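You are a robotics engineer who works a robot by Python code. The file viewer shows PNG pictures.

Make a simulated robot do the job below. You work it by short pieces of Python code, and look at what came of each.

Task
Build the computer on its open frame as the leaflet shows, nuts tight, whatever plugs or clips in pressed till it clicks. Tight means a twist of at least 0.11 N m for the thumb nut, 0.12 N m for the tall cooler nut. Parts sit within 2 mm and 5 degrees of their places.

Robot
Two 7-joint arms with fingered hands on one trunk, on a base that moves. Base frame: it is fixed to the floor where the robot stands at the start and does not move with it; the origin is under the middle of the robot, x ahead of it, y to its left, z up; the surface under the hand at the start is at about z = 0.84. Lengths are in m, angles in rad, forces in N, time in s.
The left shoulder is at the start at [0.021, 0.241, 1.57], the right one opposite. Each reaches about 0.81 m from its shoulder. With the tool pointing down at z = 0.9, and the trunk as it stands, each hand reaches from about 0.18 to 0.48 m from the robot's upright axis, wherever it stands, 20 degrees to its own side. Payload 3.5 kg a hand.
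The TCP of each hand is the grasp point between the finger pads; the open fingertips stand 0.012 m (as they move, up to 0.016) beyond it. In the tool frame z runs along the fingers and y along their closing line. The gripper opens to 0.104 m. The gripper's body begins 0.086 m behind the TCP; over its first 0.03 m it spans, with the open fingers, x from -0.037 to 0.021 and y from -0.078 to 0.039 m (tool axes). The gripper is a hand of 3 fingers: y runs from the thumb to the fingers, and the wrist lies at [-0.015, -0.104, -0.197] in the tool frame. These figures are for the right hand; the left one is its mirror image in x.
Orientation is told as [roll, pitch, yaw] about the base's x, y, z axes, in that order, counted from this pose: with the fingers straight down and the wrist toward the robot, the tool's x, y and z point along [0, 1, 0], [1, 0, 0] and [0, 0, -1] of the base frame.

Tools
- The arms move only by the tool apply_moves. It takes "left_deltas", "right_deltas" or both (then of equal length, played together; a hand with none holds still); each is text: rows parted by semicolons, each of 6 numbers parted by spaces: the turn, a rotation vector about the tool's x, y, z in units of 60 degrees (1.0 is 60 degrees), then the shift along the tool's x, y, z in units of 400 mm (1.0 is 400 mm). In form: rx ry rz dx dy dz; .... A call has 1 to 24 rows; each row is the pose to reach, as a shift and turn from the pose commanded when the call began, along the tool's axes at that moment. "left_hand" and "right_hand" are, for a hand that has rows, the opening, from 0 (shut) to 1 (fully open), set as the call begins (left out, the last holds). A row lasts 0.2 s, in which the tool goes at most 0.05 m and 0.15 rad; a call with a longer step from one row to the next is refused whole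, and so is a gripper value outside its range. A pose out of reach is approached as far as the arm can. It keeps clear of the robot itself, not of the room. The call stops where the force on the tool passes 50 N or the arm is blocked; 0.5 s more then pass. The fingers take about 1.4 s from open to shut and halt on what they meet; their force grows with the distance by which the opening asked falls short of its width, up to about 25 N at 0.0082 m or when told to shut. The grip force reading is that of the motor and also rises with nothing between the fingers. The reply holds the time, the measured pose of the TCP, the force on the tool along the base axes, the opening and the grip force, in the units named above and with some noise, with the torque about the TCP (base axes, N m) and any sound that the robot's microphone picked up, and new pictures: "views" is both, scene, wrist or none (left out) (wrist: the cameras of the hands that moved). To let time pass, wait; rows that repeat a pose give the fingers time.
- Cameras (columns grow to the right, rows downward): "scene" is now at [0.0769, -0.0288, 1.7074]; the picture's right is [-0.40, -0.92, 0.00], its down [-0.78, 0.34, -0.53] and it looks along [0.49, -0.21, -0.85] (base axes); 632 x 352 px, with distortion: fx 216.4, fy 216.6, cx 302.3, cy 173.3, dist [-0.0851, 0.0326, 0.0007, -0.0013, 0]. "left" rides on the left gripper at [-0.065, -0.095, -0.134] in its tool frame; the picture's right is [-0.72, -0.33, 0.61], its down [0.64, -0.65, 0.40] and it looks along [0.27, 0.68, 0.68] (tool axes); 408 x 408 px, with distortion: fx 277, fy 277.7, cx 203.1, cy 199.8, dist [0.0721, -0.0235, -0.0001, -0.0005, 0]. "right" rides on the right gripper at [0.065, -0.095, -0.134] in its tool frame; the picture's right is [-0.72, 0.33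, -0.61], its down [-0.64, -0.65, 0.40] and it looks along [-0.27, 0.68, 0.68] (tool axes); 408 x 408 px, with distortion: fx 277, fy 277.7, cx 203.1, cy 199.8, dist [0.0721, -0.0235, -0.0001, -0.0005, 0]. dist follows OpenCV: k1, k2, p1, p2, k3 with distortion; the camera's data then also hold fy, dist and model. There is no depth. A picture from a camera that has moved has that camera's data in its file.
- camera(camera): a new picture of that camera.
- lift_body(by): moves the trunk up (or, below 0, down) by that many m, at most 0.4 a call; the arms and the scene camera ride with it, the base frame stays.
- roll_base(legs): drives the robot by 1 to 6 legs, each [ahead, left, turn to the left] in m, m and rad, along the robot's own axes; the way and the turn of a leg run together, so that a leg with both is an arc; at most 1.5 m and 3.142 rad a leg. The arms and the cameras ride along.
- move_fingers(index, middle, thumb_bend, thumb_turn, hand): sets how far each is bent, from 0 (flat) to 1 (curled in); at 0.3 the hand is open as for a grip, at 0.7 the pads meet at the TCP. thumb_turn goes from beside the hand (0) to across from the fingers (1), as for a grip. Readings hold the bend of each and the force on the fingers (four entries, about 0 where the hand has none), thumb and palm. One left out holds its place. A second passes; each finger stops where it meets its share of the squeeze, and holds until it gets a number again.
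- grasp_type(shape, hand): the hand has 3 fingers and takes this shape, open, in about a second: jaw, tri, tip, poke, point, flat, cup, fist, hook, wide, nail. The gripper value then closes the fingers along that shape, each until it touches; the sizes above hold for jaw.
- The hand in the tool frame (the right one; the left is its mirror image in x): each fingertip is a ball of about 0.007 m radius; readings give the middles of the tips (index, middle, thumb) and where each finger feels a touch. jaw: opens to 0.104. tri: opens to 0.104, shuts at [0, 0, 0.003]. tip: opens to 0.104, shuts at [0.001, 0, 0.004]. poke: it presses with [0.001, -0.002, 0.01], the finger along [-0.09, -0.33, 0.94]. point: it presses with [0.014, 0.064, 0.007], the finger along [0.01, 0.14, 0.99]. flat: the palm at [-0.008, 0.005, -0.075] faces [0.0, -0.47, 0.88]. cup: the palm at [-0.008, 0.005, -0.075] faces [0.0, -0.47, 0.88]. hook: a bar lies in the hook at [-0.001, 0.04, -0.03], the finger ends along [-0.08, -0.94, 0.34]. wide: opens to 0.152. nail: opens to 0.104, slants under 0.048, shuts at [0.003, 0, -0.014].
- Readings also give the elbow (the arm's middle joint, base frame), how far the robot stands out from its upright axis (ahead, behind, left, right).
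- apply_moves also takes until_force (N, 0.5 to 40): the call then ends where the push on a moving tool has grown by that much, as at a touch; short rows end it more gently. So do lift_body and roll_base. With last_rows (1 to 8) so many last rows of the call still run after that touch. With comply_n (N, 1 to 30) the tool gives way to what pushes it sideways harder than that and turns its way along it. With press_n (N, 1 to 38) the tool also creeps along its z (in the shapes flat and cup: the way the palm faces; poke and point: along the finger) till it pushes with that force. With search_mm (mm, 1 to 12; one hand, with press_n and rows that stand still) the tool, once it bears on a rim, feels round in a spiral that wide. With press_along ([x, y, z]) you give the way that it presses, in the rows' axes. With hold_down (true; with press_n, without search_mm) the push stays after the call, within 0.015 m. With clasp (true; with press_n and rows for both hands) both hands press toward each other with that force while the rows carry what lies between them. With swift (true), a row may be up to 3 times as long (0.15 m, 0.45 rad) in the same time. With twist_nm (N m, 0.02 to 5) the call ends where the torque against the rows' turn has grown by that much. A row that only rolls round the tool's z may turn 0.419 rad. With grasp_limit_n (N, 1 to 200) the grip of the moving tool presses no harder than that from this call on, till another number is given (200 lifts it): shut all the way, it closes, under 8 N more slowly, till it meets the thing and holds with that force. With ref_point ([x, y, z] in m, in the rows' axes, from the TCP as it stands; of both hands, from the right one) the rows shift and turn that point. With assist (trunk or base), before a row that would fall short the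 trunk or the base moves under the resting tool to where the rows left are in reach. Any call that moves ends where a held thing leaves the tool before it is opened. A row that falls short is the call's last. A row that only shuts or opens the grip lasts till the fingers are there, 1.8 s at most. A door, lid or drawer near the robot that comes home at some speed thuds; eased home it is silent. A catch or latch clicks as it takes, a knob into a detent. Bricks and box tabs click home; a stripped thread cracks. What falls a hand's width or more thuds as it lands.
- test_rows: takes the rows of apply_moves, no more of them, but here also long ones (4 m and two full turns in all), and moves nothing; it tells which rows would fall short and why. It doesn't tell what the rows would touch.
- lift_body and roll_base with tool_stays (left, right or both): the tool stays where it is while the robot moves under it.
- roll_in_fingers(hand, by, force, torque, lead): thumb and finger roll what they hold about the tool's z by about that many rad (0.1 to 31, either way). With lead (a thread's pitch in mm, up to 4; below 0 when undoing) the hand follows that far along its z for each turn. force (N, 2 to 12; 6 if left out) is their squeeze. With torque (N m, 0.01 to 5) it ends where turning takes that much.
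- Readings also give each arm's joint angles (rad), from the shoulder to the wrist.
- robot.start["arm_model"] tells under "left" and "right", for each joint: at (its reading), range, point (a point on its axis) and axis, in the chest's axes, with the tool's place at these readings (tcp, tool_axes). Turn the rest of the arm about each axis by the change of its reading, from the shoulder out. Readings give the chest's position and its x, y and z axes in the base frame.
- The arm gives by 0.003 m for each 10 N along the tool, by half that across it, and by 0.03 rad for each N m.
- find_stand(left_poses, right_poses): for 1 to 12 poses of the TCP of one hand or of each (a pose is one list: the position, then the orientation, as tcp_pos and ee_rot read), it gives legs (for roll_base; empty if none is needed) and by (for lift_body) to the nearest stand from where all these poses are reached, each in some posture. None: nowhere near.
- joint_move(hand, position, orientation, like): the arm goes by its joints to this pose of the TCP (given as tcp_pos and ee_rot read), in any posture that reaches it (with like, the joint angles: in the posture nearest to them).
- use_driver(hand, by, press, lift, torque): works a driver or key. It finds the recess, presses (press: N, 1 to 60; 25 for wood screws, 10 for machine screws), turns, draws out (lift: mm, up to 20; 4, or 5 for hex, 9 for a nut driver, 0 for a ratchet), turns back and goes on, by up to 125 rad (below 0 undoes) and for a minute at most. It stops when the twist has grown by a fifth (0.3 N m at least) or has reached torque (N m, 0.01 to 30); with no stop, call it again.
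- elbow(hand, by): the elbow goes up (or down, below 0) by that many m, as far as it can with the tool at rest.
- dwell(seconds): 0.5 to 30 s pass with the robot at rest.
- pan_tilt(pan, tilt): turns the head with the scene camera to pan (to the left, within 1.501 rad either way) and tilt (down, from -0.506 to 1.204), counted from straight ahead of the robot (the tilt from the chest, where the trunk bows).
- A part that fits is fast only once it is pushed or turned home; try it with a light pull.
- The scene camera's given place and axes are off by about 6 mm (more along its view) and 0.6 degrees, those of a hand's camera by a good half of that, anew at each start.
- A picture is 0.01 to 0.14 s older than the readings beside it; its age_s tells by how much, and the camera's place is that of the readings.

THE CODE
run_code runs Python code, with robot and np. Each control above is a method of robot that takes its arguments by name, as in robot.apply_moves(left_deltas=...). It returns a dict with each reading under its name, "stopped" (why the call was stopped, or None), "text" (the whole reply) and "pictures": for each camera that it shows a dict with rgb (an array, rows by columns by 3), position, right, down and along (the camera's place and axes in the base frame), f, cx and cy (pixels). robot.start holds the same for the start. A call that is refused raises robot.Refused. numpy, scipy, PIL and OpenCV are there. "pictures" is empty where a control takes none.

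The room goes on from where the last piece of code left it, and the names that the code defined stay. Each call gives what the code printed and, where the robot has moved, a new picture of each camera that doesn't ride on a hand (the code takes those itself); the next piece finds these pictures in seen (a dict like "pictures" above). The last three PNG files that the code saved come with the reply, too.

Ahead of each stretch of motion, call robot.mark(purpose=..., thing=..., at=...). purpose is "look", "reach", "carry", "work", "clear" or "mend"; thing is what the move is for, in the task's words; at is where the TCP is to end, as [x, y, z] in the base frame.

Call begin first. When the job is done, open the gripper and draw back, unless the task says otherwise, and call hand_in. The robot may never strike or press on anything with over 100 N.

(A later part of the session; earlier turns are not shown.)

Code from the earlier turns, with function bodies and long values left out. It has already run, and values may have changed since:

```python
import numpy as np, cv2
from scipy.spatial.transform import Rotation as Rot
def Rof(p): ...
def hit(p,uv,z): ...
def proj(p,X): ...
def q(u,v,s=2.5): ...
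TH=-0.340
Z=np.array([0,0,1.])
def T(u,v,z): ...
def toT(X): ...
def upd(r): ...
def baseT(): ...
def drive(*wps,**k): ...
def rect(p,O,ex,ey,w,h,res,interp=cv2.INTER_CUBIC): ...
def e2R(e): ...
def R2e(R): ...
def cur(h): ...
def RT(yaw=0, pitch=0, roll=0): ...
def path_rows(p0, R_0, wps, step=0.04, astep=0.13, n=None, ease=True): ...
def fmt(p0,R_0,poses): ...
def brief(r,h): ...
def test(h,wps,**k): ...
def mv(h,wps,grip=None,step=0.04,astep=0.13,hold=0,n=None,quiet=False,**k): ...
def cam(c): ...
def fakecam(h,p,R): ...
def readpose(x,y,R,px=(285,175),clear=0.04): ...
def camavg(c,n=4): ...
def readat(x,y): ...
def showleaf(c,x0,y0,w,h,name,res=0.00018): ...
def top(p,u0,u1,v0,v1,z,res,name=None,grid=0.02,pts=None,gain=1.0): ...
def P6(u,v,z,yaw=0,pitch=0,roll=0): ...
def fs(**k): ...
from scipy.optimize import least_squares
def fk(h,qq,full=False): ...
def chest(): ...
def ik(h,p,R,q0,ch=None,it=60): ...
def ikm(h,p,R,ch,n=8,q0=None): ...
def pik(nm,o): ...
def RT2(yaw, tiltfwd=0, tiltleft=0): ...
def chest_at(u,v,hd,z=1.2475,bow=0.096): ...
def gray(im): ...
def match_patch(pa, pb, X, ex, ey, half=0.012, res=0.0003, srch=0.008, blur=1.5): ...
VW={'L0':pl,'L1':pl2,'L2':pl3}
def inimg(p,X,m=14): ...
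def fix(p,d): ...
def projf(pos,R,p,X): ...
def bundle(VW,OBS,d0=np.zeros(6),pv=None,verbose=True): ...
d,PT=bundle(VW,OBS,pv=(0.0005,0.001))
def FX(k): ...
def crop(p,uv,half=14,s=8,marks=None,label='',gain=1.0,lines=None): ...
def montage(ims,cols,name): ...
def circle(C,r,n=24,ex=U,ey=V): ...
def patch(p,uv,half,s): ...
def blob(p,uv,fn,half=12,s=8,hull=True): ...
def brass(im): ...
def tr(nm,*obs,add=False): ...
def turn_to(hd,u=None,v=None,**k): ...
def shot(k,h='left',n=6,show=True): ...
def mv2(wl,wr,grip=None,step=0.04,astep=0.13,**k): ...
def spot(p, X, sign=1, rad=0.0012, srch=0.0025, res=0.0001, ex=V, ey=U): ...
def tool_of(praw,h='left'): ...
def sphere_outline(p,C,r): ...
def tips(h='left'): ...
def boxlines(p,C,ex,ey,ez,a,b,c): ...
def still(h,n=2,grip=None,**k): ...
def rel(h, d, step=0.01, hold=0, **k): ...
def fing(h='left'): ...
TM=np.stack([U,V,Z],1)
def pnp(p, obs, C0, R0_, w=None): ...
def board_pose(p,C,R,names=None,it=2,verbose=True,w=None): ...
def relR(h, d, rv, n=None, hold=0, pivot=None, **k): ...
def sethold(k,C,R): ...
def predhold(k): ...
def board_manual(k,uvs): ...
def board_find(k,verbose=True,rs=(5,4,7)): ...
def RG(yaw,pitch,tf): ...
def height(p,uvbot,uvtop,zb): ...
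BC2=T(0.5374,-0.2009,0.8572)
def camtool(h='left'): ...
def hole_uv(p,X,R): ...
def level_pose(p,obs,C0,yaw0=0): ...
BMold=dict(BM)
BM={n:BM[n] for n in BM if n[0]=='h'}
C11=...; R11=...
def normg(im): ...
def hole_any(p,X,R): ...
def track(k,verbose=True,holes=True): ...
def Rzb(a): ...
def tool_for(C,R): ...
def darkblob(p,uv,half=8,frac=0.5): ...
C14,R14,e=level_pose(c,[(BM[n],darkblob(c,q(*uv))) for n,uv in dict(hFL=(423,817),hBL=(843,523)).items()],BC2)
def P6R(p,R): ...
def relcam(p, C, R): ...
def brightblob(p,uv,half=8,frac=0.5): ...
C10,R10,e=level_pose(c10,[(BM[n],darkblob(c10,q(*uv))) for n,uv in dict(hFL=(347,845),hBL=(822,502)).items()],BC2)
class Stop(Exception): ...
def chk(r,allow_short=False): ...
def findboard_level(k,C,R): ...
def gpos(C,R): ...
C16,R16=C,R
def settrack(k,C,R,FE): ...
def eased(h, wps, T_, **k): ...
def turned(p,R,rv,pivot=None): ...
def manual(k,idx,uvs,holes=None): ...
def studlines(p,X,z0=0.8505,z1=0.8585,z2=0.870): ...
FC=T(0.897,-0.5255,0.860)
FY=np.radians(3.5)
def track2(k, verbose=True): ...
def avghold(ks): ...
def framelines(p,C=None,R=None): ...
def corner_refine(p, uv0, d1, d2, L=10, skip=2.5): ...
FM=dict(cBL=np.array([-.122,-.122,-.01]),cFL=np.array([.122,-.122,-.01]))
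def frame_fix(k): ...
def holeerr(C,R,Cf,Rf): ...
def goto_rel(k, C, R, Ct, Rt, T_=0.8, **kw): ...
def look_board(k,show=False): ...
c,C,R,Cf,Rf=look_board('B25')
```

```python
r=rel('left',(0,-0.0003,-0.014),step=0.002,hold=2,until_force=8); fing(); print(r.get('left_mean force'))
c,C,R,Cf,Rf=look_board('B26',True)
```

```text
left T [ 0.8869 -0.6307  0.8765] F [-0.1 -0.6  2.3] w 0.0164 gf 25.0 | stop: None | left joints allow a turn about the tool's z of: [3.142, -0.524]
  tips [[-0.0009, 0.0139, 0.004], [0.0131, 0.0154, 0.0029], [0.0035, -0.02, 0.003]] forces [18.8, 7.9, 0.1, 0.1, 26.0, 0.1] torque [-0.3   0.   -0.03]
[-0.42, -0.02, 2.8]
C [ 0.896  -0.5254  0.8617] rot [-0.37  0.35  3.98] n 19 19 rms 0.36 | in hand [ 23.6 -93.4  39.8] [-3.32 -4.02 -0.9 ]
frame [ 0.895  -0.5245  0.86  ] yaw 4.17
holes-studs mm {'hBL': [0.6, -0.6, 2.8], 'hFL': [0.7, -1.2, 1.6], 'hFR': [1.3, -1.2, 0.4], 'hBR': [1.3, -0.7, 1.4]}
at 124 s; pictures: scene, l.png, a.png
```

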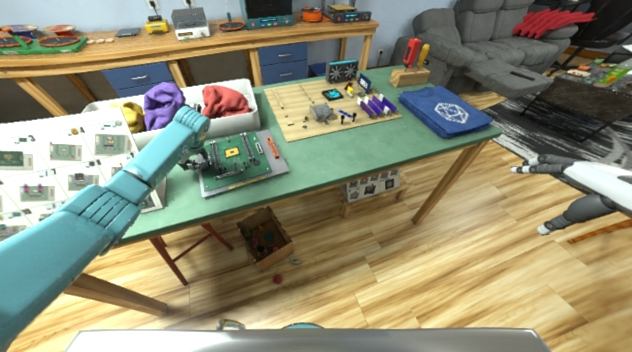

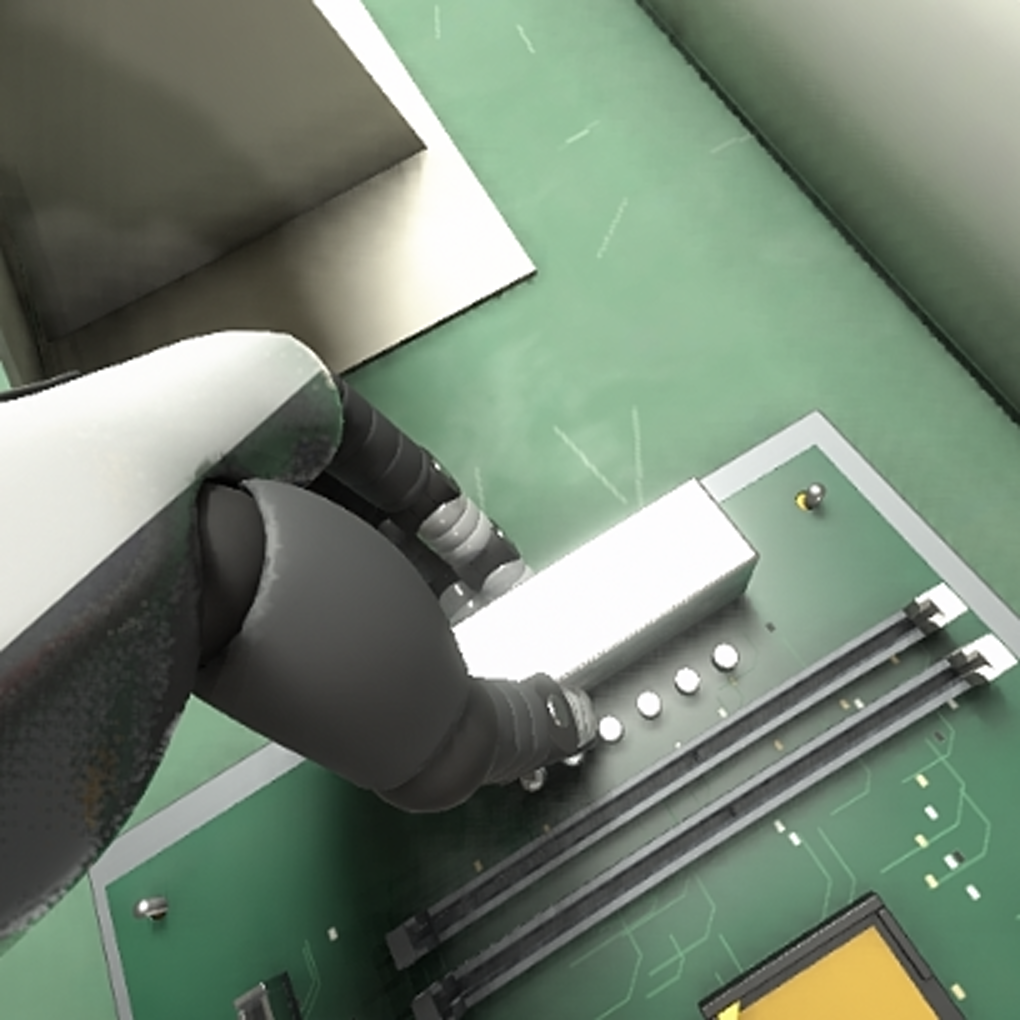

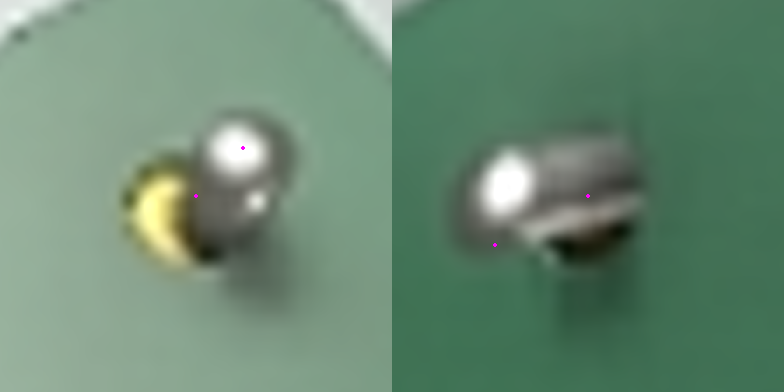

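```python
p,R_=cur('left')
robot.mark(purpose='clear',thing='mainboard',at=list(T(1.0,-0.56,0.98)))
r=still('left',1,grip=0.42)
wps=[(p+0.04*Z,R_),(T(0.93,-0.60,0.97),RT(50,-5)),(T(0.99,-0.56,0.98),RT(0))]
test('left',wps)
r=chk(mv('left',wps,step=0.03,astep=0.13)); print(r['left_joint angles'])
c=shot('G1'); top(c,0.74,1.05,-0.68,-0.32,0.860,0.0003,'a.png');
```

```text
left T [ 0.8876 -0.6282  0.8769] F [0.  1.4 0.2] w 0.0443 gf 0.0 | stop: None | left joints allow a turn about the tool's z of: [3.316, -0.524]
test left 15 every row is in reach
left fingertips at the last pose, as now bent (base frame): [[0.72, -0.844, 0.972], [0.716, -0.859, 0.972], [0.774, -0.868, 0.973]]
left T [ 0.9896 -0.5603  0.9751] F [-0.1  0.2  0.7] w 0.0446 gf 0.1 | stop: None | left joints allow a turn about the tool's z of: [2.443, -2.094]
   err mm [-0.4 -0.3 -4.9] deg 0.52
[1.061, 0.744, -1.002, 1.82, 0.562, -1.552, 1.178]
at 130 s; pictures: scene, l.png, a.png
```

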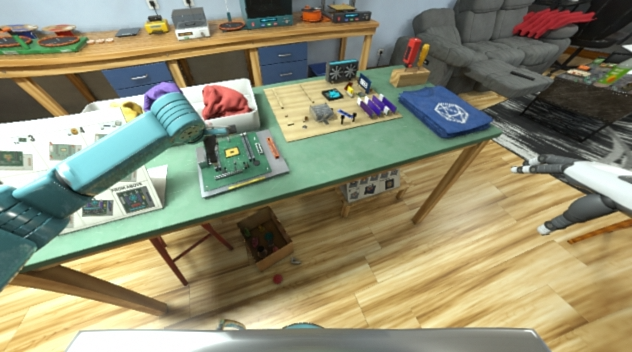

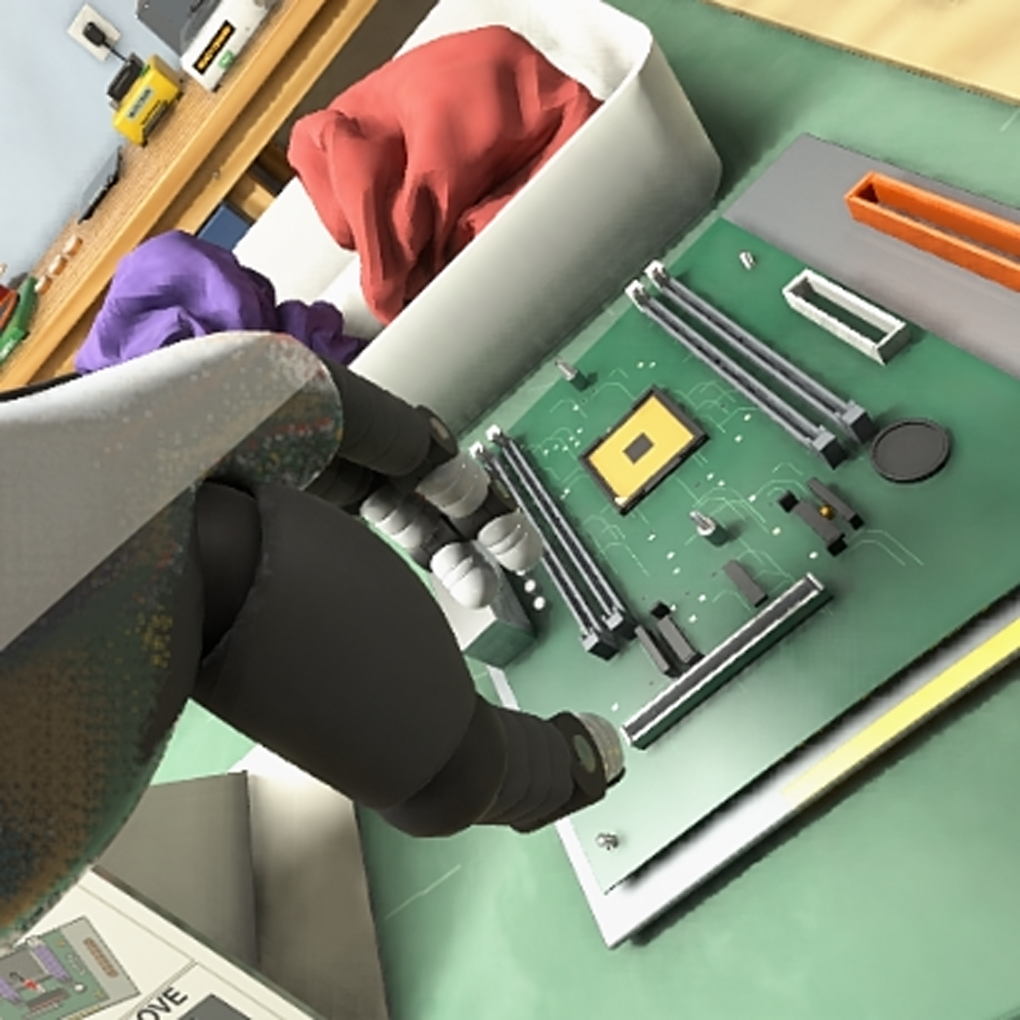

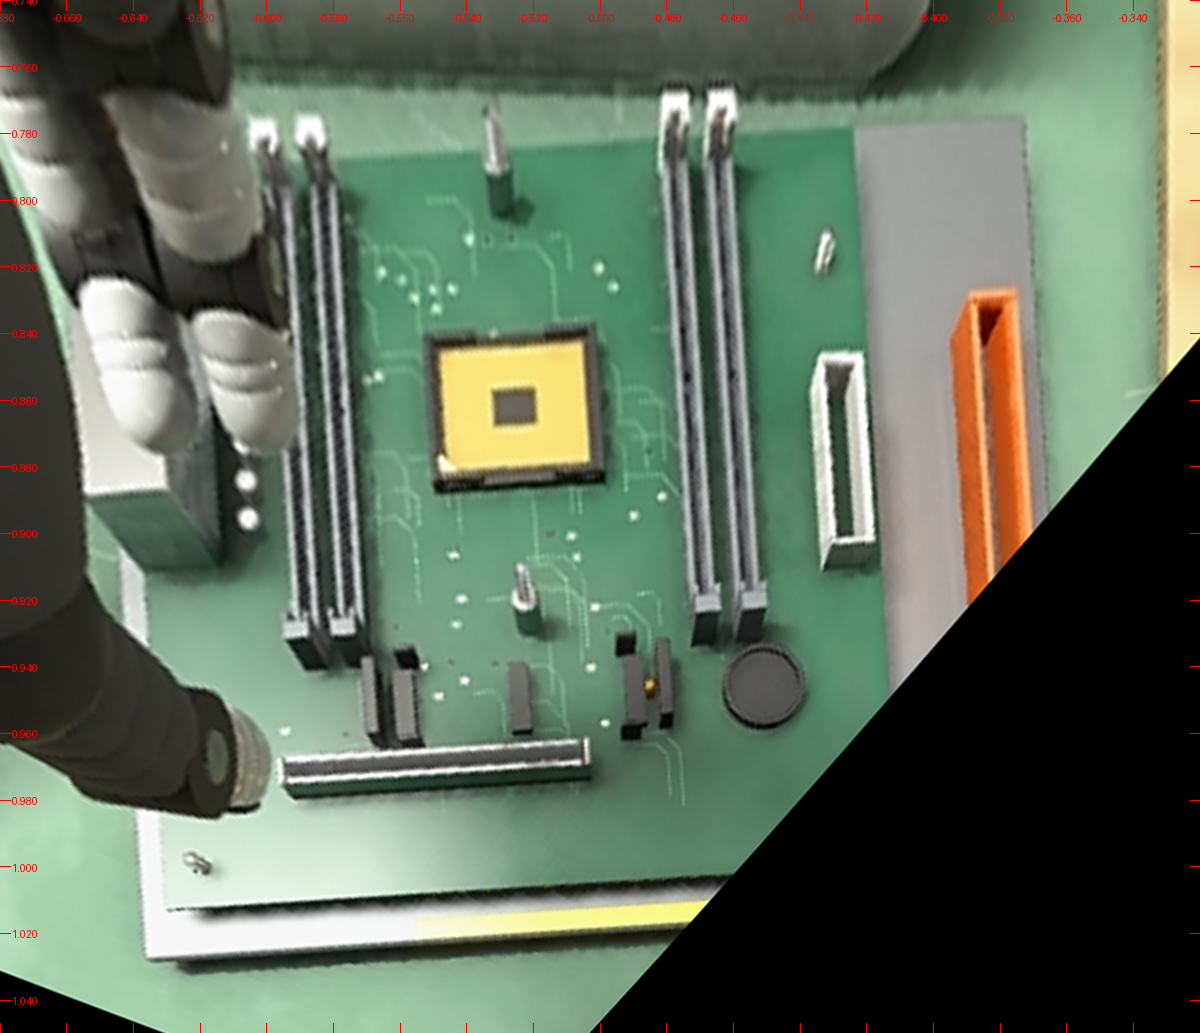

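```python
RF=Rzb(FY)
g1d=[(469,239),(381,272),(401,280),(415,298),(433,289),(436,308),(452,289),(599,267),(614,287),(378,377),(662,496),(633,516),(571,536),(576,557),(454,554),(461,599),(456,625),(595,607),(590,667),(424,666),(464,681),(439,696),(604,722),(284,731)]
P_=np.array([T(0.74+y*0.0003,-0.68+x*0.0003,0.86) for x,y in g1d])
# tie to the old model
old={n:BMold[n] for n in BMold if n[0]=='d'}; loc=(P_-FC)@RF
dd=[min((old[n]-l for n in old),key=np.linalg.norm) for l in loc]; sh=np.median([x for x in dd if np.linalg.norm(x)<0.004],0); print(sh)
DOT={'p%d'%i:(l+sh)*[1,1,0] for i,l in enumerate(loc)}; DOT['p30']=old['d0']; DOT['p31']=BM['d109']; DOT['p32']=old['d9'] if 'd9' in old else np.array([0.0705,0.0075,0])
HOLES={n:BM[n] for n in BM if n[0]=='h'}
def dotobs(p,C,R,srch=0.0012,thr=7):
    o={}
    for n,m in DOT.items():
        X=C+R@m
        if not inimg(p,X,5): continue
        Y,cc=spot(p,X,rad=0.001,srch=srch,res=0.00012,ex=R[:,1],ey=R[:,0])
        if Y is None or cc<thr: continue
        bg=np.median(patch(p,proj(p,X),5,1).reshape(-1,3),0)
        if bg[1]>bg[0]*1.03 and bg[1]>bg[2]*1.03: o[n]=proj(p,Y)
    return o
def loc_board(p,C,R,rng_=0.005,verbose=False,prior=0.004):
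    g=np.log(gray(p['rgb'])+25); D=cv2.GaussianBlur(g,(0,0),1.1)-cv2.GaussianBlur(g,(0,0),2.6); D=np.clip(D,0,0.12)
    rgb=cv2.medianBlur(p['rgb'],9).astype(float); D=cv2.GaussianBlur(D*((rgb[...,1]>rgb[...,0]*1.03)&(rgb[...,1]>rgb[...,2]*1.03)),(0,0),0.8)
    M=np.array(list(DOT.values())); a=np.arange(-rng_,rng_+1e-9,0.0004); G=np.array(np.meshgrid(a,a,[-0.003,-0.0015,0,0.0015,0.003])).reshape(3,-1).T
    X=C+M@R.T; X=X[[inimg(p,x,0) for x in X]]
    uv=np.clip(np.round(projf(p['position'],Rof(p),p,X[None]+(G@R.T)[:,None])).astype(int),0,407); s=D[uv[...,1],uv[...,0]].sum(1)
    C1=C+R@G[s.argmax()]; R1=R
    for srch in (0.0018,0.001):
        o=dotobs(p,C1,R1,srch); ob=[(DOT[n],uv) for n,uv in o.items()]
        if len(ob)<3: return C,R,{},9
        for it in range(2):
            m=np.array([x[0] for x in ob]);uv=np.array([x[1] for x in ob]);Rc=Rof(p); piv=p['position']+0.17*p['along']
            def f(x):
                Q=Rot.from_rotvec(x[3:]).as_matrix(); return np.r_[(projf(p['position'],Rc,p,piv+(C+m@R.T-piv)@Q.T+x[:3])-uv).ravel(),0.15*x[3:]/prior,0.15*x[:3]/0.003]
            s_=least_squares(f,np.r_[C1-C,0,0,0],loss='soft_l1',f_scale=0.25,x_scale=0.001); e=np.linalg.norm(s_.fun[:2*len(m)].reshape(-1,2),axis=1)
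            keep=e<max(0.7,2.5*np.median(e)); names=[n for n,k_ in zip(o,keep) if k_]; o={n:o[n] for n in names}; ob=[x for x,k_ in zip(ob,keep) if k_]
        Q=Rot.from_rotvec(s_.x[3:]).as_matrix(); C1=piv+Q@(C-piv)+s_.x[:3]; R1=Q@R
    rms=np.sqrt((e[keep]**2).mean())
    if verbose: print('board: shift',(s_.x[:3]@TM*1e3).round(1),'turn',np.degrees(s_.x[3:]@TM).round(2),'n',len(o),'rms %.2f'%rms)
    return C1,R1,o,rms
BV={k:(T(0.5378,-0.198,0.8575),TM) for k in ('B1','B2','B3','M1','M2')}; BV.update(B9=(BC2,TM),B10=(C10,R10),B11=(C11,R11),B14=(C14,R14),B16=(C16,R16),G1=(FC,RF))
for it in range(2):
    OB={}
    for k in BV:
        C,R,o,e=loc_board(FX(k),*BV[k],verbose=it==1); BV[k]=(C,R); OB[k]=dotobs(FX(k),C,R)
    for n in DOT:
        P=[BV[k][1].T@(hit(relcam(FX(k),*BV[k]),OB[k][n],0)@BV[k][1].T) for k in BV if n in OB[k]]
        if P: DOT[n]=np.median(P,0)*[1,1,0]
        if it==1: print(n,(DOT[n]*1e3).round(1)[:2],len(P),(np.std(P,0)*1e3).round(2)[:2] if P else '',end=' | ')
print()
for k,hs in dict(B1=dict(hBL=(472,847),hFL=(984,481),hFR=(647,212)),B14=dict(hFL=(423,817),hBL=(843,523)),M1=dict(hFL=(663,641),hFR=(804,290))).items():
    p=relcam(FX(k),*BV[k]); print(k,{n:(hit(p,darkblob(p,q(*uv)),0)*1e3).round(1)[:2].tolist() for n,uv in hs.items()})
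```

```text
[0.0018 0.0014 0.    ]
board: shift [ 0.1 -0.1 -0.1] turn [ 0.04  0.05 -0.02] n 22 rms 0.15
board: shift [ 0.   0.1 -0.3] turn [ 0.08  0.03 -0.03] n 19 rms 0.13
board: shift [-0.1  0.4 -0.6] turn [0.18 0.03 0.01] n 16 rms 0.16
board: shift [-0.3 -0.  -0.4] turn [ 0.03  0.03 -0.04] n 24 rms 0.16
board: shift [ 0.1 -0.2 -0.6] turn [ 0.02  0.1  -0.05] n 13 rms 0.14
board: shift [-0.1  0.3 -0.4] turn [0.09 0.02 0.02] n 14 rms 0.11
board: shift [ 0.2 -0.   0.2] turn [-0.    0.07  0.04] n 12 rms 0.16
board: shift [ 0.1 -0.3  0.1] turn [ 0.05  0.18 -0.  ] n 7 rms 0.30
board: shift [-0.  -0.1 -0. ] turn [ 0.03 -0.02 -0.  ] n 15 rms 0.20
board: shift [ 0.1 -0.2  0.2] turn [-0.06  0.08 -0.01] n 7 rms 0.25
board: shift [ 0. -0. -0.] turn [0.03 0.01 0.02] n 25 rms 0.18
p0 [-84.2  -6.9] 3 [0.06 0.2 ] | p1 [-75.9 -33.9] 6 [0.18 0.06] | p2 [-73.2 -28. ] 7 [0.05 0.05] | p3 [-67.6 -24.7] 8 [0.06 0.13] | p4 [-69.9 -19.2] 7 [0.31 0.15] | p5 [-64.1 -18.2] 9 [0.08 0.09] | p6 [-69.6 -13.1] 7 [0.13 0.15] | p7 [-73.2  31.2] 3 [0.15 0.1 ] | p8 [-67.2  35.2] 3 [0.26 0.15] | p9 [-45.1 -36.9] 9 [0.09 0.21] | p10 [-3.8 45.8] 7 [0.19 0.16] | p11 [ 1.5 36.9] 7 [0.11 0.12] | p12 [ 6.6 18. ] 7 [0.1  0.05] | p13 [12.9 19.1] 7 [0.17 0.13] | p14 [ 10.1 -17.6] 8 [0.15 0.06] | p15 [ 23.4 -16.1] 8 [0.06 0.05] | p16 [ 30.7 -18.3] 8 [0.1  0.08] | p17 [28.3 23.7] 3 [0.11 0.06] | p18 [46.2 21.3] 7 [0.05 0.09] | p19 [ 43.6 -28.4] 7 [0.51 0.34] | p20 [ 47.8 -16.7] 7 [0.04 0.09] | p21 [ 51.9 -24.8] 7 [0.06 0.06] | p22 [63.  24.6] 7 [0.08 0.09] | p23 [ 59.8 -71.5] 10 [0.05 0.1 ] | p30 [ 21.8 -66.4] 7 [0.05 0.17] | p31 [-47.8 -66.3] 4 [0.08 0.08] | p32 [69.8  6.7] 4 [0.1 0.1] | 
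B1 {'hBL': [-98.7, -99.8], 'hFL': [99.0, -99.2], 'hFR': [98.4, 97.6]}
B14 {'hFL': [98.7, -99.0], 'hBL': [-98.7, -99.8]}
M1 {'hFL': [99.2, -98.9], 'hFR': [98.5, 97.9]}
at 130 s; pictures: none, as the robot has not moved
```

```python
for n in DOT: DOT[n]=(DOT[n]-np.array([0.0001,-0.0008,0]))*(0.196/0.1973)
for k in BV: C,R,o,e=loc_board(FX(k),*BV[k]); BV[k]=(C,R)
print('G1',toT(BV['G1'][0]),np.degrees(Rot.from_matrix(TM.T@BV['G1'][1]).as_rotvec()))
RB={k:relcam(FX(k),*BV[k]) for k in BV}
p=RB['G1']; print('studs',hit(p,q(611,842),0),hit(p,q(749,265),0))
robot.mark(purpose='reach',thing='thumb nut',at=list(T(0.76,-0.20,0.93)))
r=upd(robot.grasp_type(shape='tip',hand='left')); fing(); print(r['left_gripper_width'],r['left_bend'])
r=chk(mv('left',[(T(1.11,-0.40,0.97),RT(-20))],grip=0.35,step=0.04)); fing()
r=drive((1.27,-0.18,np.pi-np.radians(3))); brief(r,'left'); print(r['left_joint angles'],np.degrees(r['left_ee_rot'][2]-TH-np.pi))
c=shot('N1'); top(c,0.66,0.86,-0.30,0.0,0.855,0.00025,'a.png');
```

```text
G1 [ 0.8966 -0.5274  0.8614] [-0.0625  0.072   3.5462]
studs [ 0.0983 -0.0975  0.    ] [-0.0696  0.0977  0.    ]
  tips [[-0.0008, 0.0577, 0.0019], [0.0093, -0.0038, -0.0441], [0.0, -0.0579, 0.0023]] forces [0.0, 0.0, 0.0, 0.0, 0.0, 0.1] torque [-0.01  0.02  0.  ]
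0.0961 [0.32, 0.91, 0.31, 0.97]
left T [ 1.1116 -0.4039  0.9737] F [-0.8 -0.2  0.4] w 0.0348 gf 0.1 | stop: None | left joints allow a turn about the tool's z of: [3.142, -2.094]
   err mm [ 1.6 -3.9  3.7] deg 0.12
  tips [[0.0, 0.0239, 0.0043], [0.0094, -0.0045, -0.0472], [0.0004, -0.0258, 0.003]] forces [0.0, 0.0, 0.0, 0.0, 0.0, 0.0] torque [ 0.02 -0.02 -0.02]
legs [[0.379, -0.258, 0.277]] stopped None baseT [ 1.2583 -0.1816  3.099 ]
left T [ 0.7657 -0.2167  0.9734] F [-0.2  0.2  0.1] w 0.0358 gf 0.0 | stop: None | 
[1.094, 0.401, -1.169, 1.93, 0.487, -1.672, 1.197] -3.8154779972718718
at 136 s; pictures: scene, l.png, a.png
```

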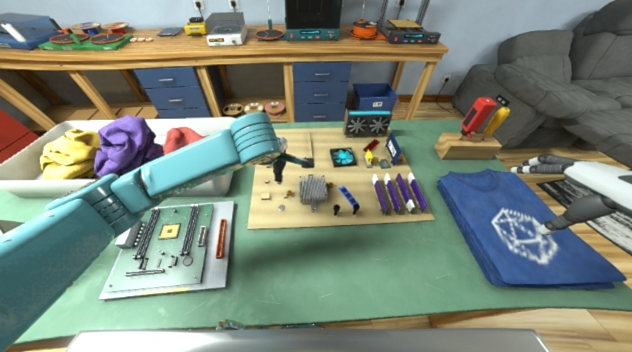

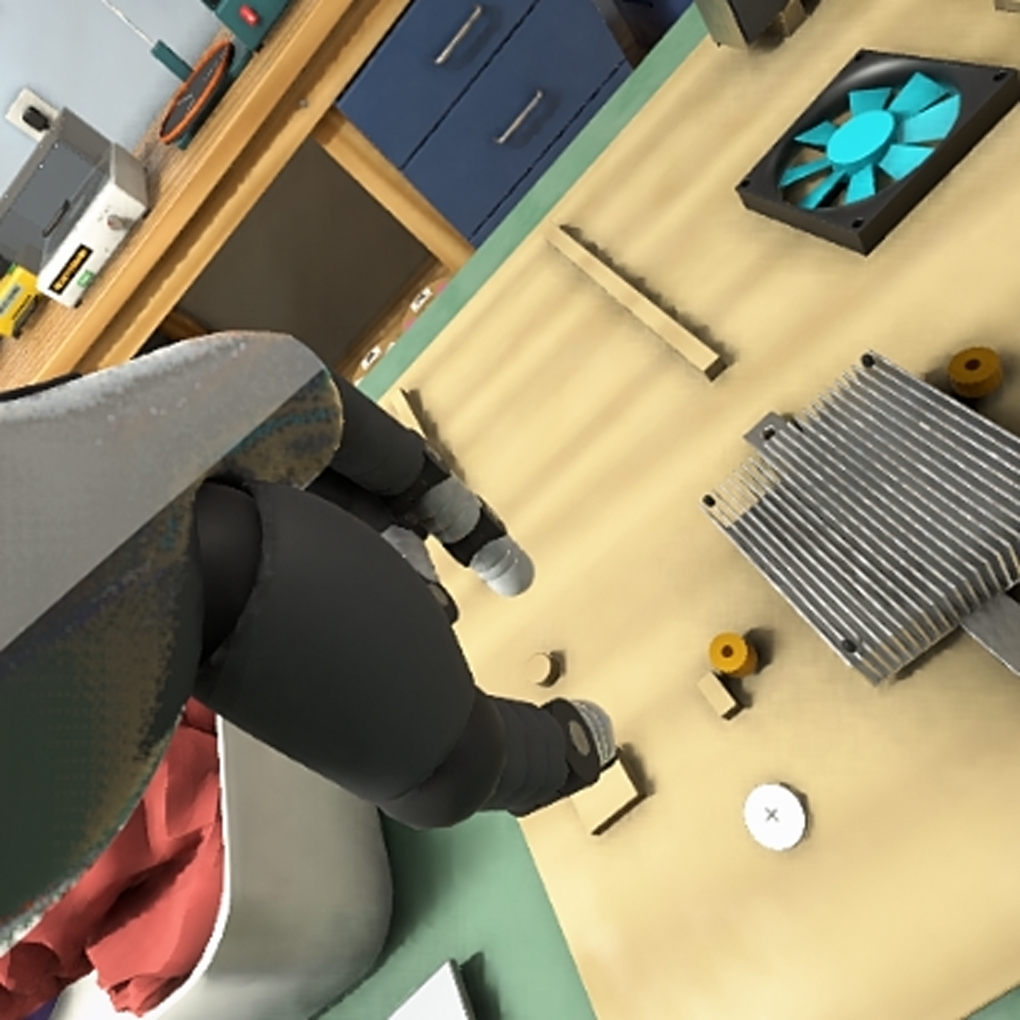

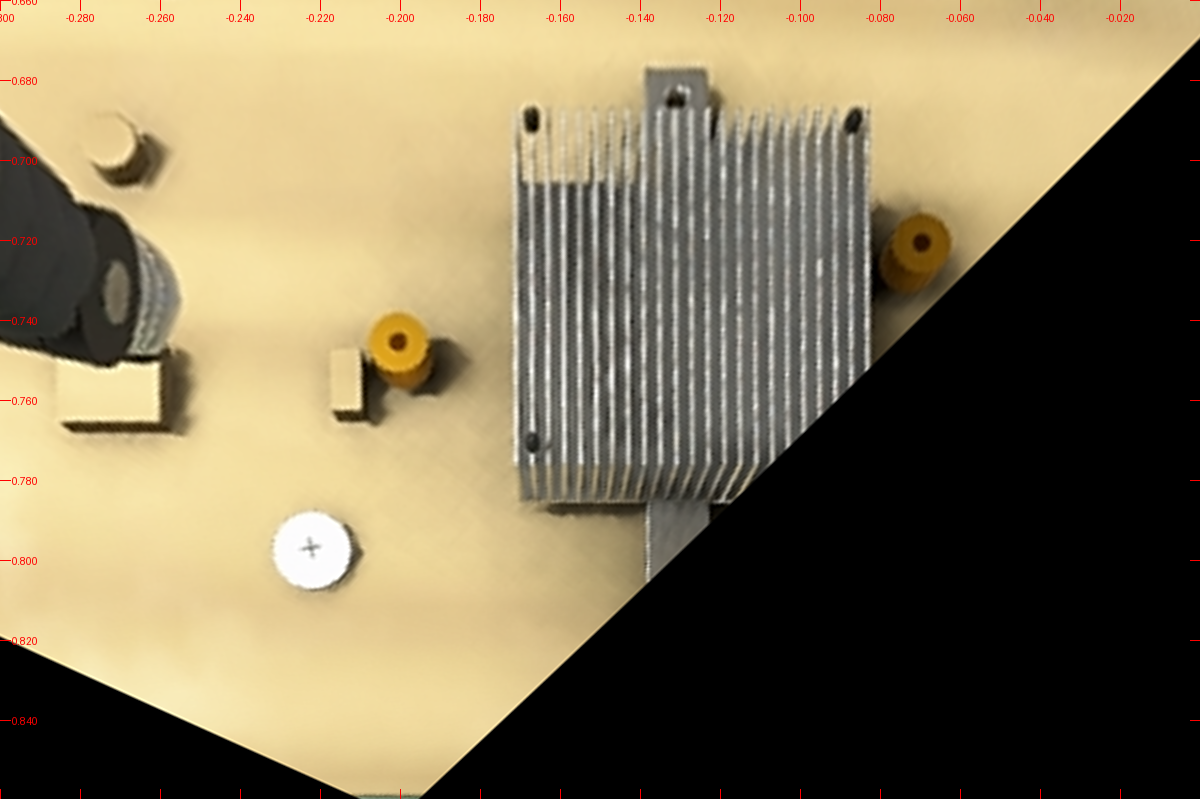

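```python
def db(k,uv,half=4): return darkblob(FX(k),q(*uv),half)
tr('nut1',('N1',db('N1',(727,652))),('M1',db('M1',(1007,502))),add=True)
tr('nut2',('N1',db('N1',(971,364))),('M2',db('M2',(859,686))),add=True)
tr('tabB',('N1',db('N1',(768,431))),('M2',db('M2',(770,851))),('M1',db('M1',(883,344))),('B1',db('B1',(773,159))))
tr('pinBL',('N1',db('N1',(709,500))),('M2',db('M2',(828,987))),('M1',db('M1',(906,382))))
tr('pinBR',('N1',db('N1',(868,359))),('M2',db('M2',(807,738))),('M1',db('M1',(962,231))))
tr('fanFLbot',('N1',q(865,253)),('M2',q(679,649)),('M1',q(858,216)),('B1',q(619,181)))
tr('fanBLbot',('N1',q(744,209)),('M2',q(542,665)),('M1',q(719,240)),('B1',q(514,294)))
tr('sq',('N1',q(595,833)),('M1',q(1000,742)))
p=FX('N1'); X=PT['nut1']
crop(p,proj(p,X),22,16,lines=[proj(p,circle(X-h*Z,0.007)) for h in (0,0.012)]).save('a.png')
```

```text
nut1 [ 0.7468 -0.1998  0.8585] [[-0.1, -0.4], [0.4, 0.2]]
nut2 [ 0.7218 -0.0698  0.8568] [[0.5, -0.3], [-0.1, 0.4]]
tabB [ 0.6831 -0.13    0.8531] [[0.0, -1.0], [-0.5, 0.2], [0.4, -0.1], [1.1, 0.2]]
pinBL [ 0.7096 -0.1658  0.883 ] [[0.4, -0.3], [-0.1, 0.7], [0.1, 0.0]]
pinBR [ 0.7091 -0.0938  0.8816] [[0.5, -0.4], [-0.1, 0.5], [0.0, 0.1]]
fanFLbot [ 0.6421 -0.0475  0.8463] [[0.4, -0.2], [-0.4, -0.3], [-0.6, 0.1], [0.8, -0.2]]
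fanBLbot [ 0.5637 -0.0532  0.8474] [[0.0, -1.5], [0.8, 0.6], [-0.2, 0.0], [0.4, 0.3]]
sq [ 0.7644 -0.2858  0.8493] [[0.0, 0.0], [-0.0, -0.0]]
at 136 s; pictures: a.png
```

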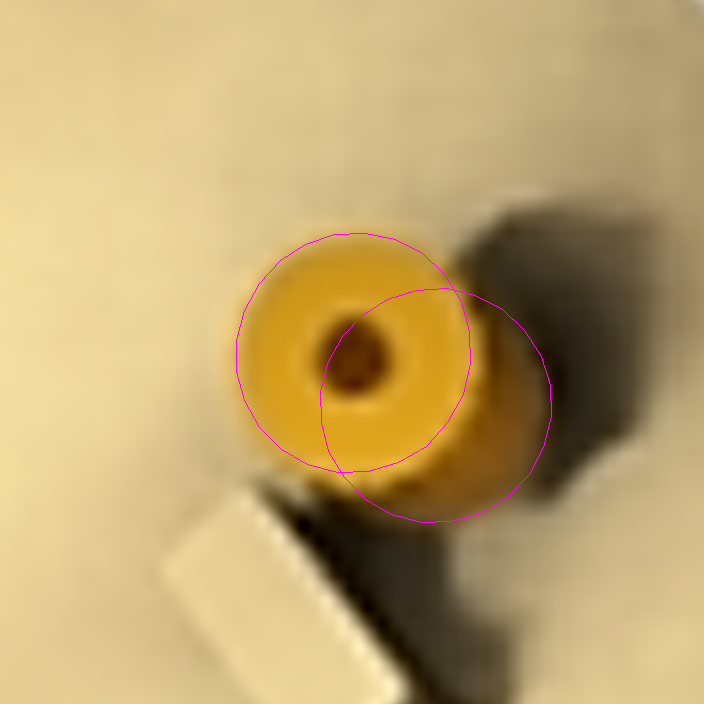

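```python
ZM=0.8465
def seehole(k,X,half=7,frac=0.5):
    p=FX(k); uv=darkblob(p,proj(p,X),half,frac); return hit(p,uv,X[2])
def shift_to(h,target,R=None,**k):
    p,R_=cur(h); return mv(h,[(target,R_ if R is None else R)],**k)
X=PT['nut1']*[1,1,0]+0.8575*Z; Rn=RT(-4)
robot.mark(purpose='reach',thing='thumb nut',at=list(X))
r=chk(mv('left',[(X+0.03*Z,Rn)],grip=0.30,step=0.025,hold=1)); fing()
c=shot('N2'); Y=seehole('N2',X); print(toT(Y-X),toT(tool_of(VW['N2'])[0]))
crop(c,proj(c,X),50,8,marks=[proj(c,Y)],lines=[sphere_outline(c,t,0.007) for t in tips()[[0,2]]]).save('a.png')
```

```text
left T [ 0.7479 -0.2014  0.8873] F [-0.5 -0.1 -0.3] w 0.031 gf 0.0 | stop: None | left joints allow a turn about the tool's z of: [2.269, -1.92]
   err mm [ 1.1 -1.7 -0.2] deg 0.31
  tips [[0.0, 0.0213, 0.0038], [0.0094, -0.0045, -0.0472], [0.0003, -0.024, 0.0036]] forces [0.1, 0.1, 0.0, 0.1, 0.1, 0.0] torque [-0.    0.01 -0.01]
[-0.0006  0.0004  0.    ] [ 0.7483 -0.2023  0.8851]
at 137 s; pictures: scene, l.png, a.png
```

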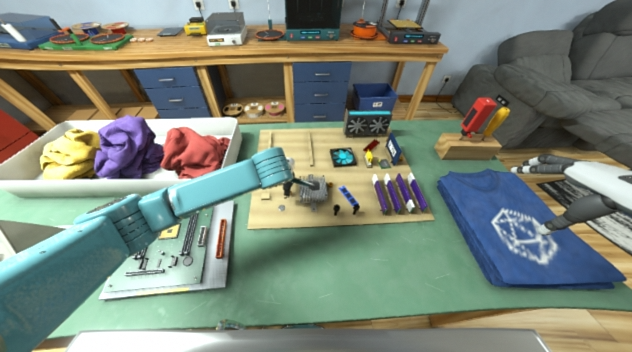

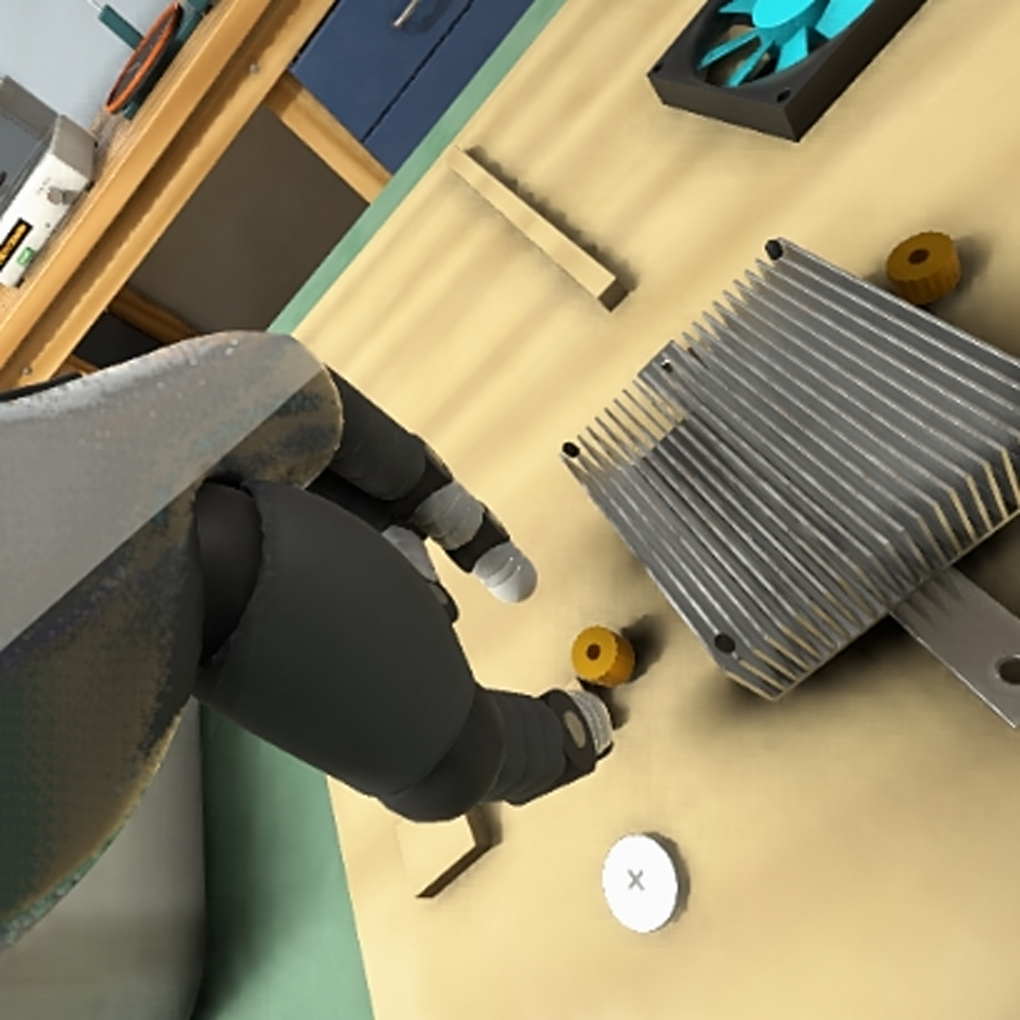

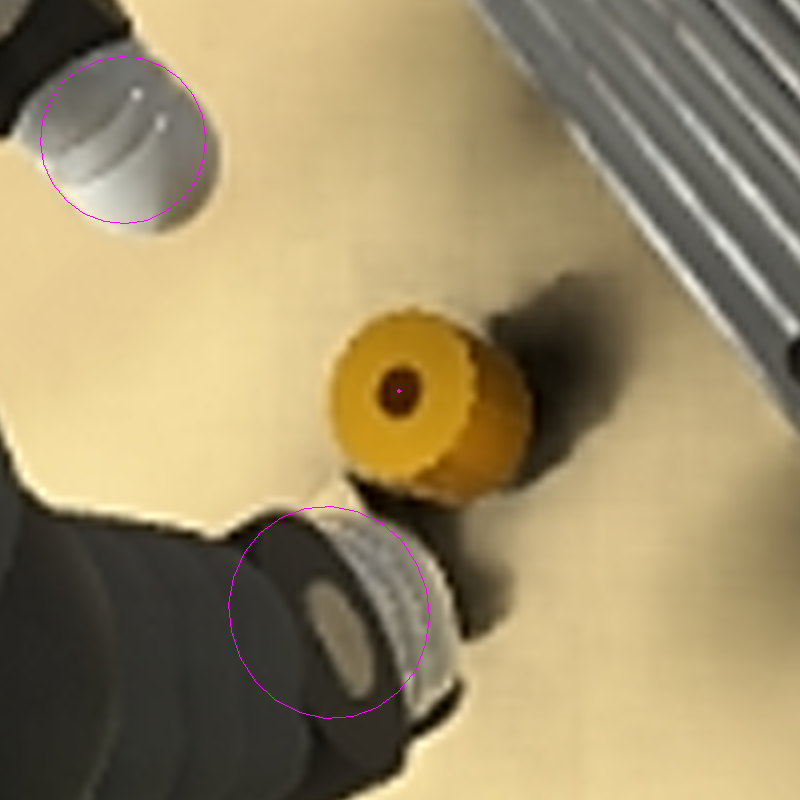

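```python
rr=robot.camera(camera='left'); print([k for k in rr.keys()]); print(rr['text'][:300])
pt,Rt=tool_of(VW['N2']); dlt=toT(Y-(pt+Rt@[0,-0.001,0])); print(dlt)
def relpath(h,ds,step=0.005,hold=0,**k):
    p,R=cur(h); wps=[(p+T(*d),R) for d in ds]; return mv(h,wps,step=step,hold=hold,**k)
r=relpath('left',[(dlt[0],dlt[1],-0.012),(dlt[0],dlt[1],-0.034)],until_force=2.5); fing(); print(r.get('left_touch'))
c=shot('N3',show=False); Y=seehole('N3',X); pt,Rt=tool_of(VW['N3']); print(toT(Y-X),toT(pt),'nut in tool',Rt.T@(Y-pt))
crop(c,proj(c,X),50,8,marks=[proj(c,Y)],lines=[sphere_outline(c,t,0.007) for t in tips()[[0,2]]]).save('a.png')
```

```text
['stopped', 'text', 'taken', 'pictures']
taken
[-0.0031  0.003  -0.0276]
left T [ 0.7438 -0.1991  0.8576] F [-0.6 -0.3  0.6] w 0.0333 gf 0.1 | stop: stopped in row 7 (left hand): the force on the tool changed by as much as was asked; the commanded pose now lies on the row's line, as far along as the tool got | left joints allow a turn about the tool's z of: [2.094, -1.571] / stopped in row 7 (left hand): the force on the tool changed by as much as was asked; the commanded pose now lies on the row's line, as far along as the tool got
   err mm [-1.  -0.6  4.3] deg 0.31
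  tips [[-0.0007, 0.0235, 0.0038], [0.0094, -0.0045, -0.0472], [0.0003, -0.024, 0.0036]] forces [0.6, 0.0, 0.1, 0.0, 0.0, 0.1] torque [0.02 0.01 0.01]
[[-0.0037, 0.0238, 0.0121], None, None]
[0.0001 0.0015 0.    ] [ 0.7441 -0.1978  0.8568] nut in tool [ 0.0002 -0.0029 -0.0007]
at 139 s; pictures: scene, a.png
```

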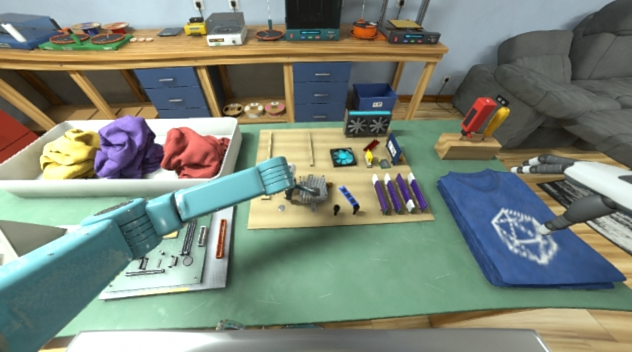

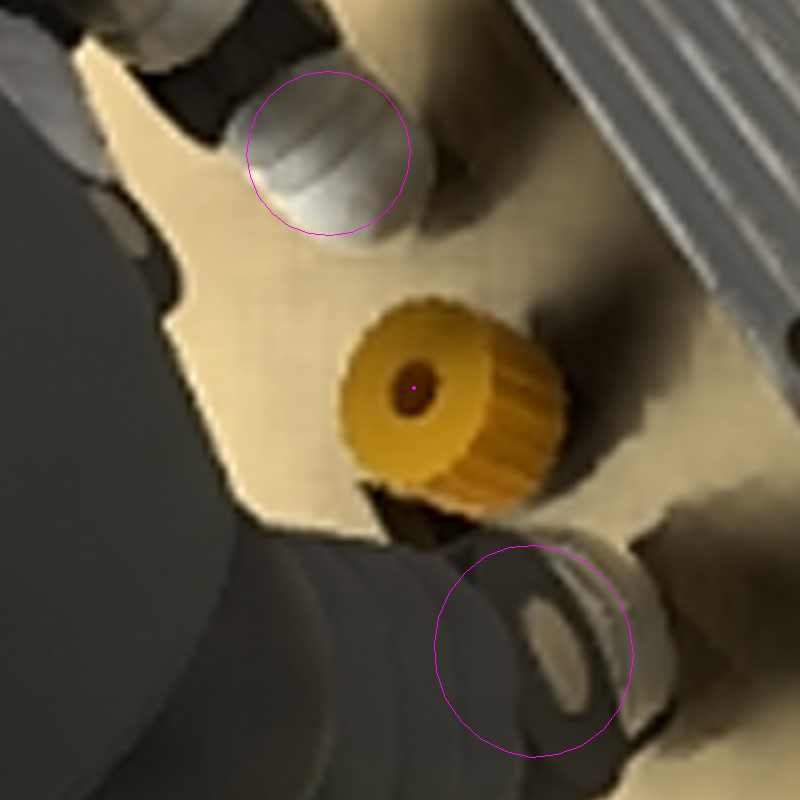

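```python
robot.mark(purpose='carry',thing='thumb nut',at=list(FC+RF@HOLES['hBL']+0.03*Z))
r=rel('left',(0.002,0,0.001),hold=5,grip=0.0,grasp_limit_n=7); fing()
r=still('left',2); fing(); print(r.get('left_touch'))
c=shot('N4',show=False); Y=seehole('N4',X); pt,Rt=tool_of(VW['N4']); print('nut in tool',Rt.T@(Y-pt))
crop(c,proj(c,X),50,8,marks=[proj(c,Y)],lines=[sphere_outline(c,t,0.007) for t in tips()[[0,2]]]).save('a.png')
```

```text
left T [ 0.746  -0.1988  0.8603] F [ 0.1 -0.3  0.6] w 0.0127 gf 6.9 | stop: None | left joints allow a turn about the tool's z of: [2.094, -1.745]
  tips [[-0.0011, 0.0099, 0.0043], [0.01, -0.0036, -0.0506], [0.0, -0.0148, 0.0031]] forces [4.1, 0.1, 0.0, 0.1, 4.1, 0.0] torque [ 0.02  0.02 -0.01]
left T [ 0.7461 -0.1987  0.8603] F [ 0.1  0.4 -0.6] w 0.0116 gf 3.5 | stop: None | left joints allow a turn about the tool's z of: [2.094, -1.745]
  tips [[-0.0008, 0.0115, 0.0037], [0.0092, -0.0028, -0.0556], [0.0, -0.0148, 0.0031]] forces [2.6, 0.0, 0.0, 0.0, 2.4, 0.0] torque [ 0.03  0.07 -0.02]
[[0.0014, 0.007, 0.004], None, [0.0004, -0.0091, 0.003]]
nut in tool [ 0.0014 -0.0028  0.0026]
at 142 s; pictures: scene, a.png
```

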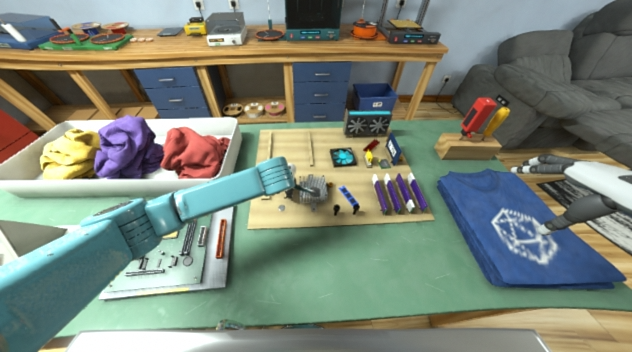

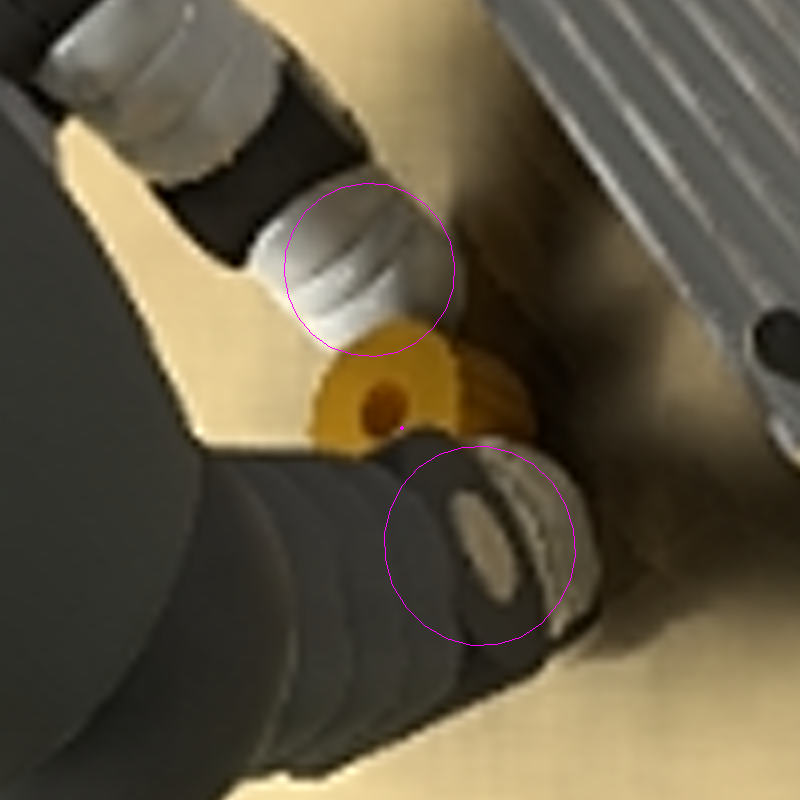

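```python
robot.mark(purpose='mend',thing='thumb nut',at=list(X))
r=still('left',1,grip=0.22)
r=rel('left',(0,0,-0.004),step=0.001,until_force=2.0)
r=still('left',6,grip=0.0,grasp_limit_n=10); fing(); print(r.get('left_touch'),r.get('left_mean force'))
c=shot('N5',show=False); pt,Rt=tool_of(VW['N5']); print(toT(pt))
r=rel('left',(0,0,0.024),step=0.008,hold=1); fing()
c=shot('N6',show=False)
montage([crop(FX(k),(228,262),36,9) for k in ('N5','N6')],2,'a.png')
```

```text
left T [ 0.746  -0.1988  0.8603] F [ 0.3  0.1 -0.5] w 0.0221 gf 0.0 | stop: None | left joints allow a turn about the tool's z of: [2.094, -1.745]
left T [ 0.7462 -0.1985  0.8598] F [-0.2  0.   0.3] w 0.0226 gf 0.1 | stop: stopped in row 4 (left hand): the force on the tool changed by as much as was asked; the commanded pose now lies on the row's line, as far along as the tool got | left joints allow a turn about the tool's z of: [2.094, -1.745] / stopped in row 4 (left hand): the force on the tool changed by as much as was asked; the commanded pose now lies on the row's line, as far along as the tool got
left T [ 0.7455 -0.1991  0.8573] F [-0.1 -0.3 -0.4] w 0.0104 gf 4.7 | stop: None | left joints allow a turn about the tool's z of: [2.094, -1.745]
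  tips [[-0.0015, 0.0111, 0.0038], [0.0088, -0.0031, -0.0567], [-0.0004, -0.013, 0.0031]] forces [3.1, 0.0, 0.0, 0.0, 3.0, 0.1] torque [ 0.05 -0.02  0.01]
[[0.0003, 0.0073, 0.004], None, [0.0019, -0.0066, 0.0034]] [0.11, -0.02, 0.3]
[ 0.7463 -0.1988  0.8585]
left T [ 0.7455 -0.197   0.8826] F [-0.4 -0.3 -0.3] w 0.0001 gf 2.9 | stop: stopped in row 4 (left hand): the held thing left the tool; the commanded pose is now the measured one | left joints allow a turn about the tool's z of: [2.269, -1.745] / stopped in row 4 (left hand): the held thing left the tool; the commanded pose is now the measured one
  tips [[-0.0005, 0.0068, 0.0056], [0.0095, -0.004, -0.047], [-0.0004, -0.0084, 0.0028]] forces [0.0, 0.0, 0.0, 0.0, 0.0, 0.0] torque [ 0.01 -0.02  0.01]
at 148 s; pictures: scene, a.png
```

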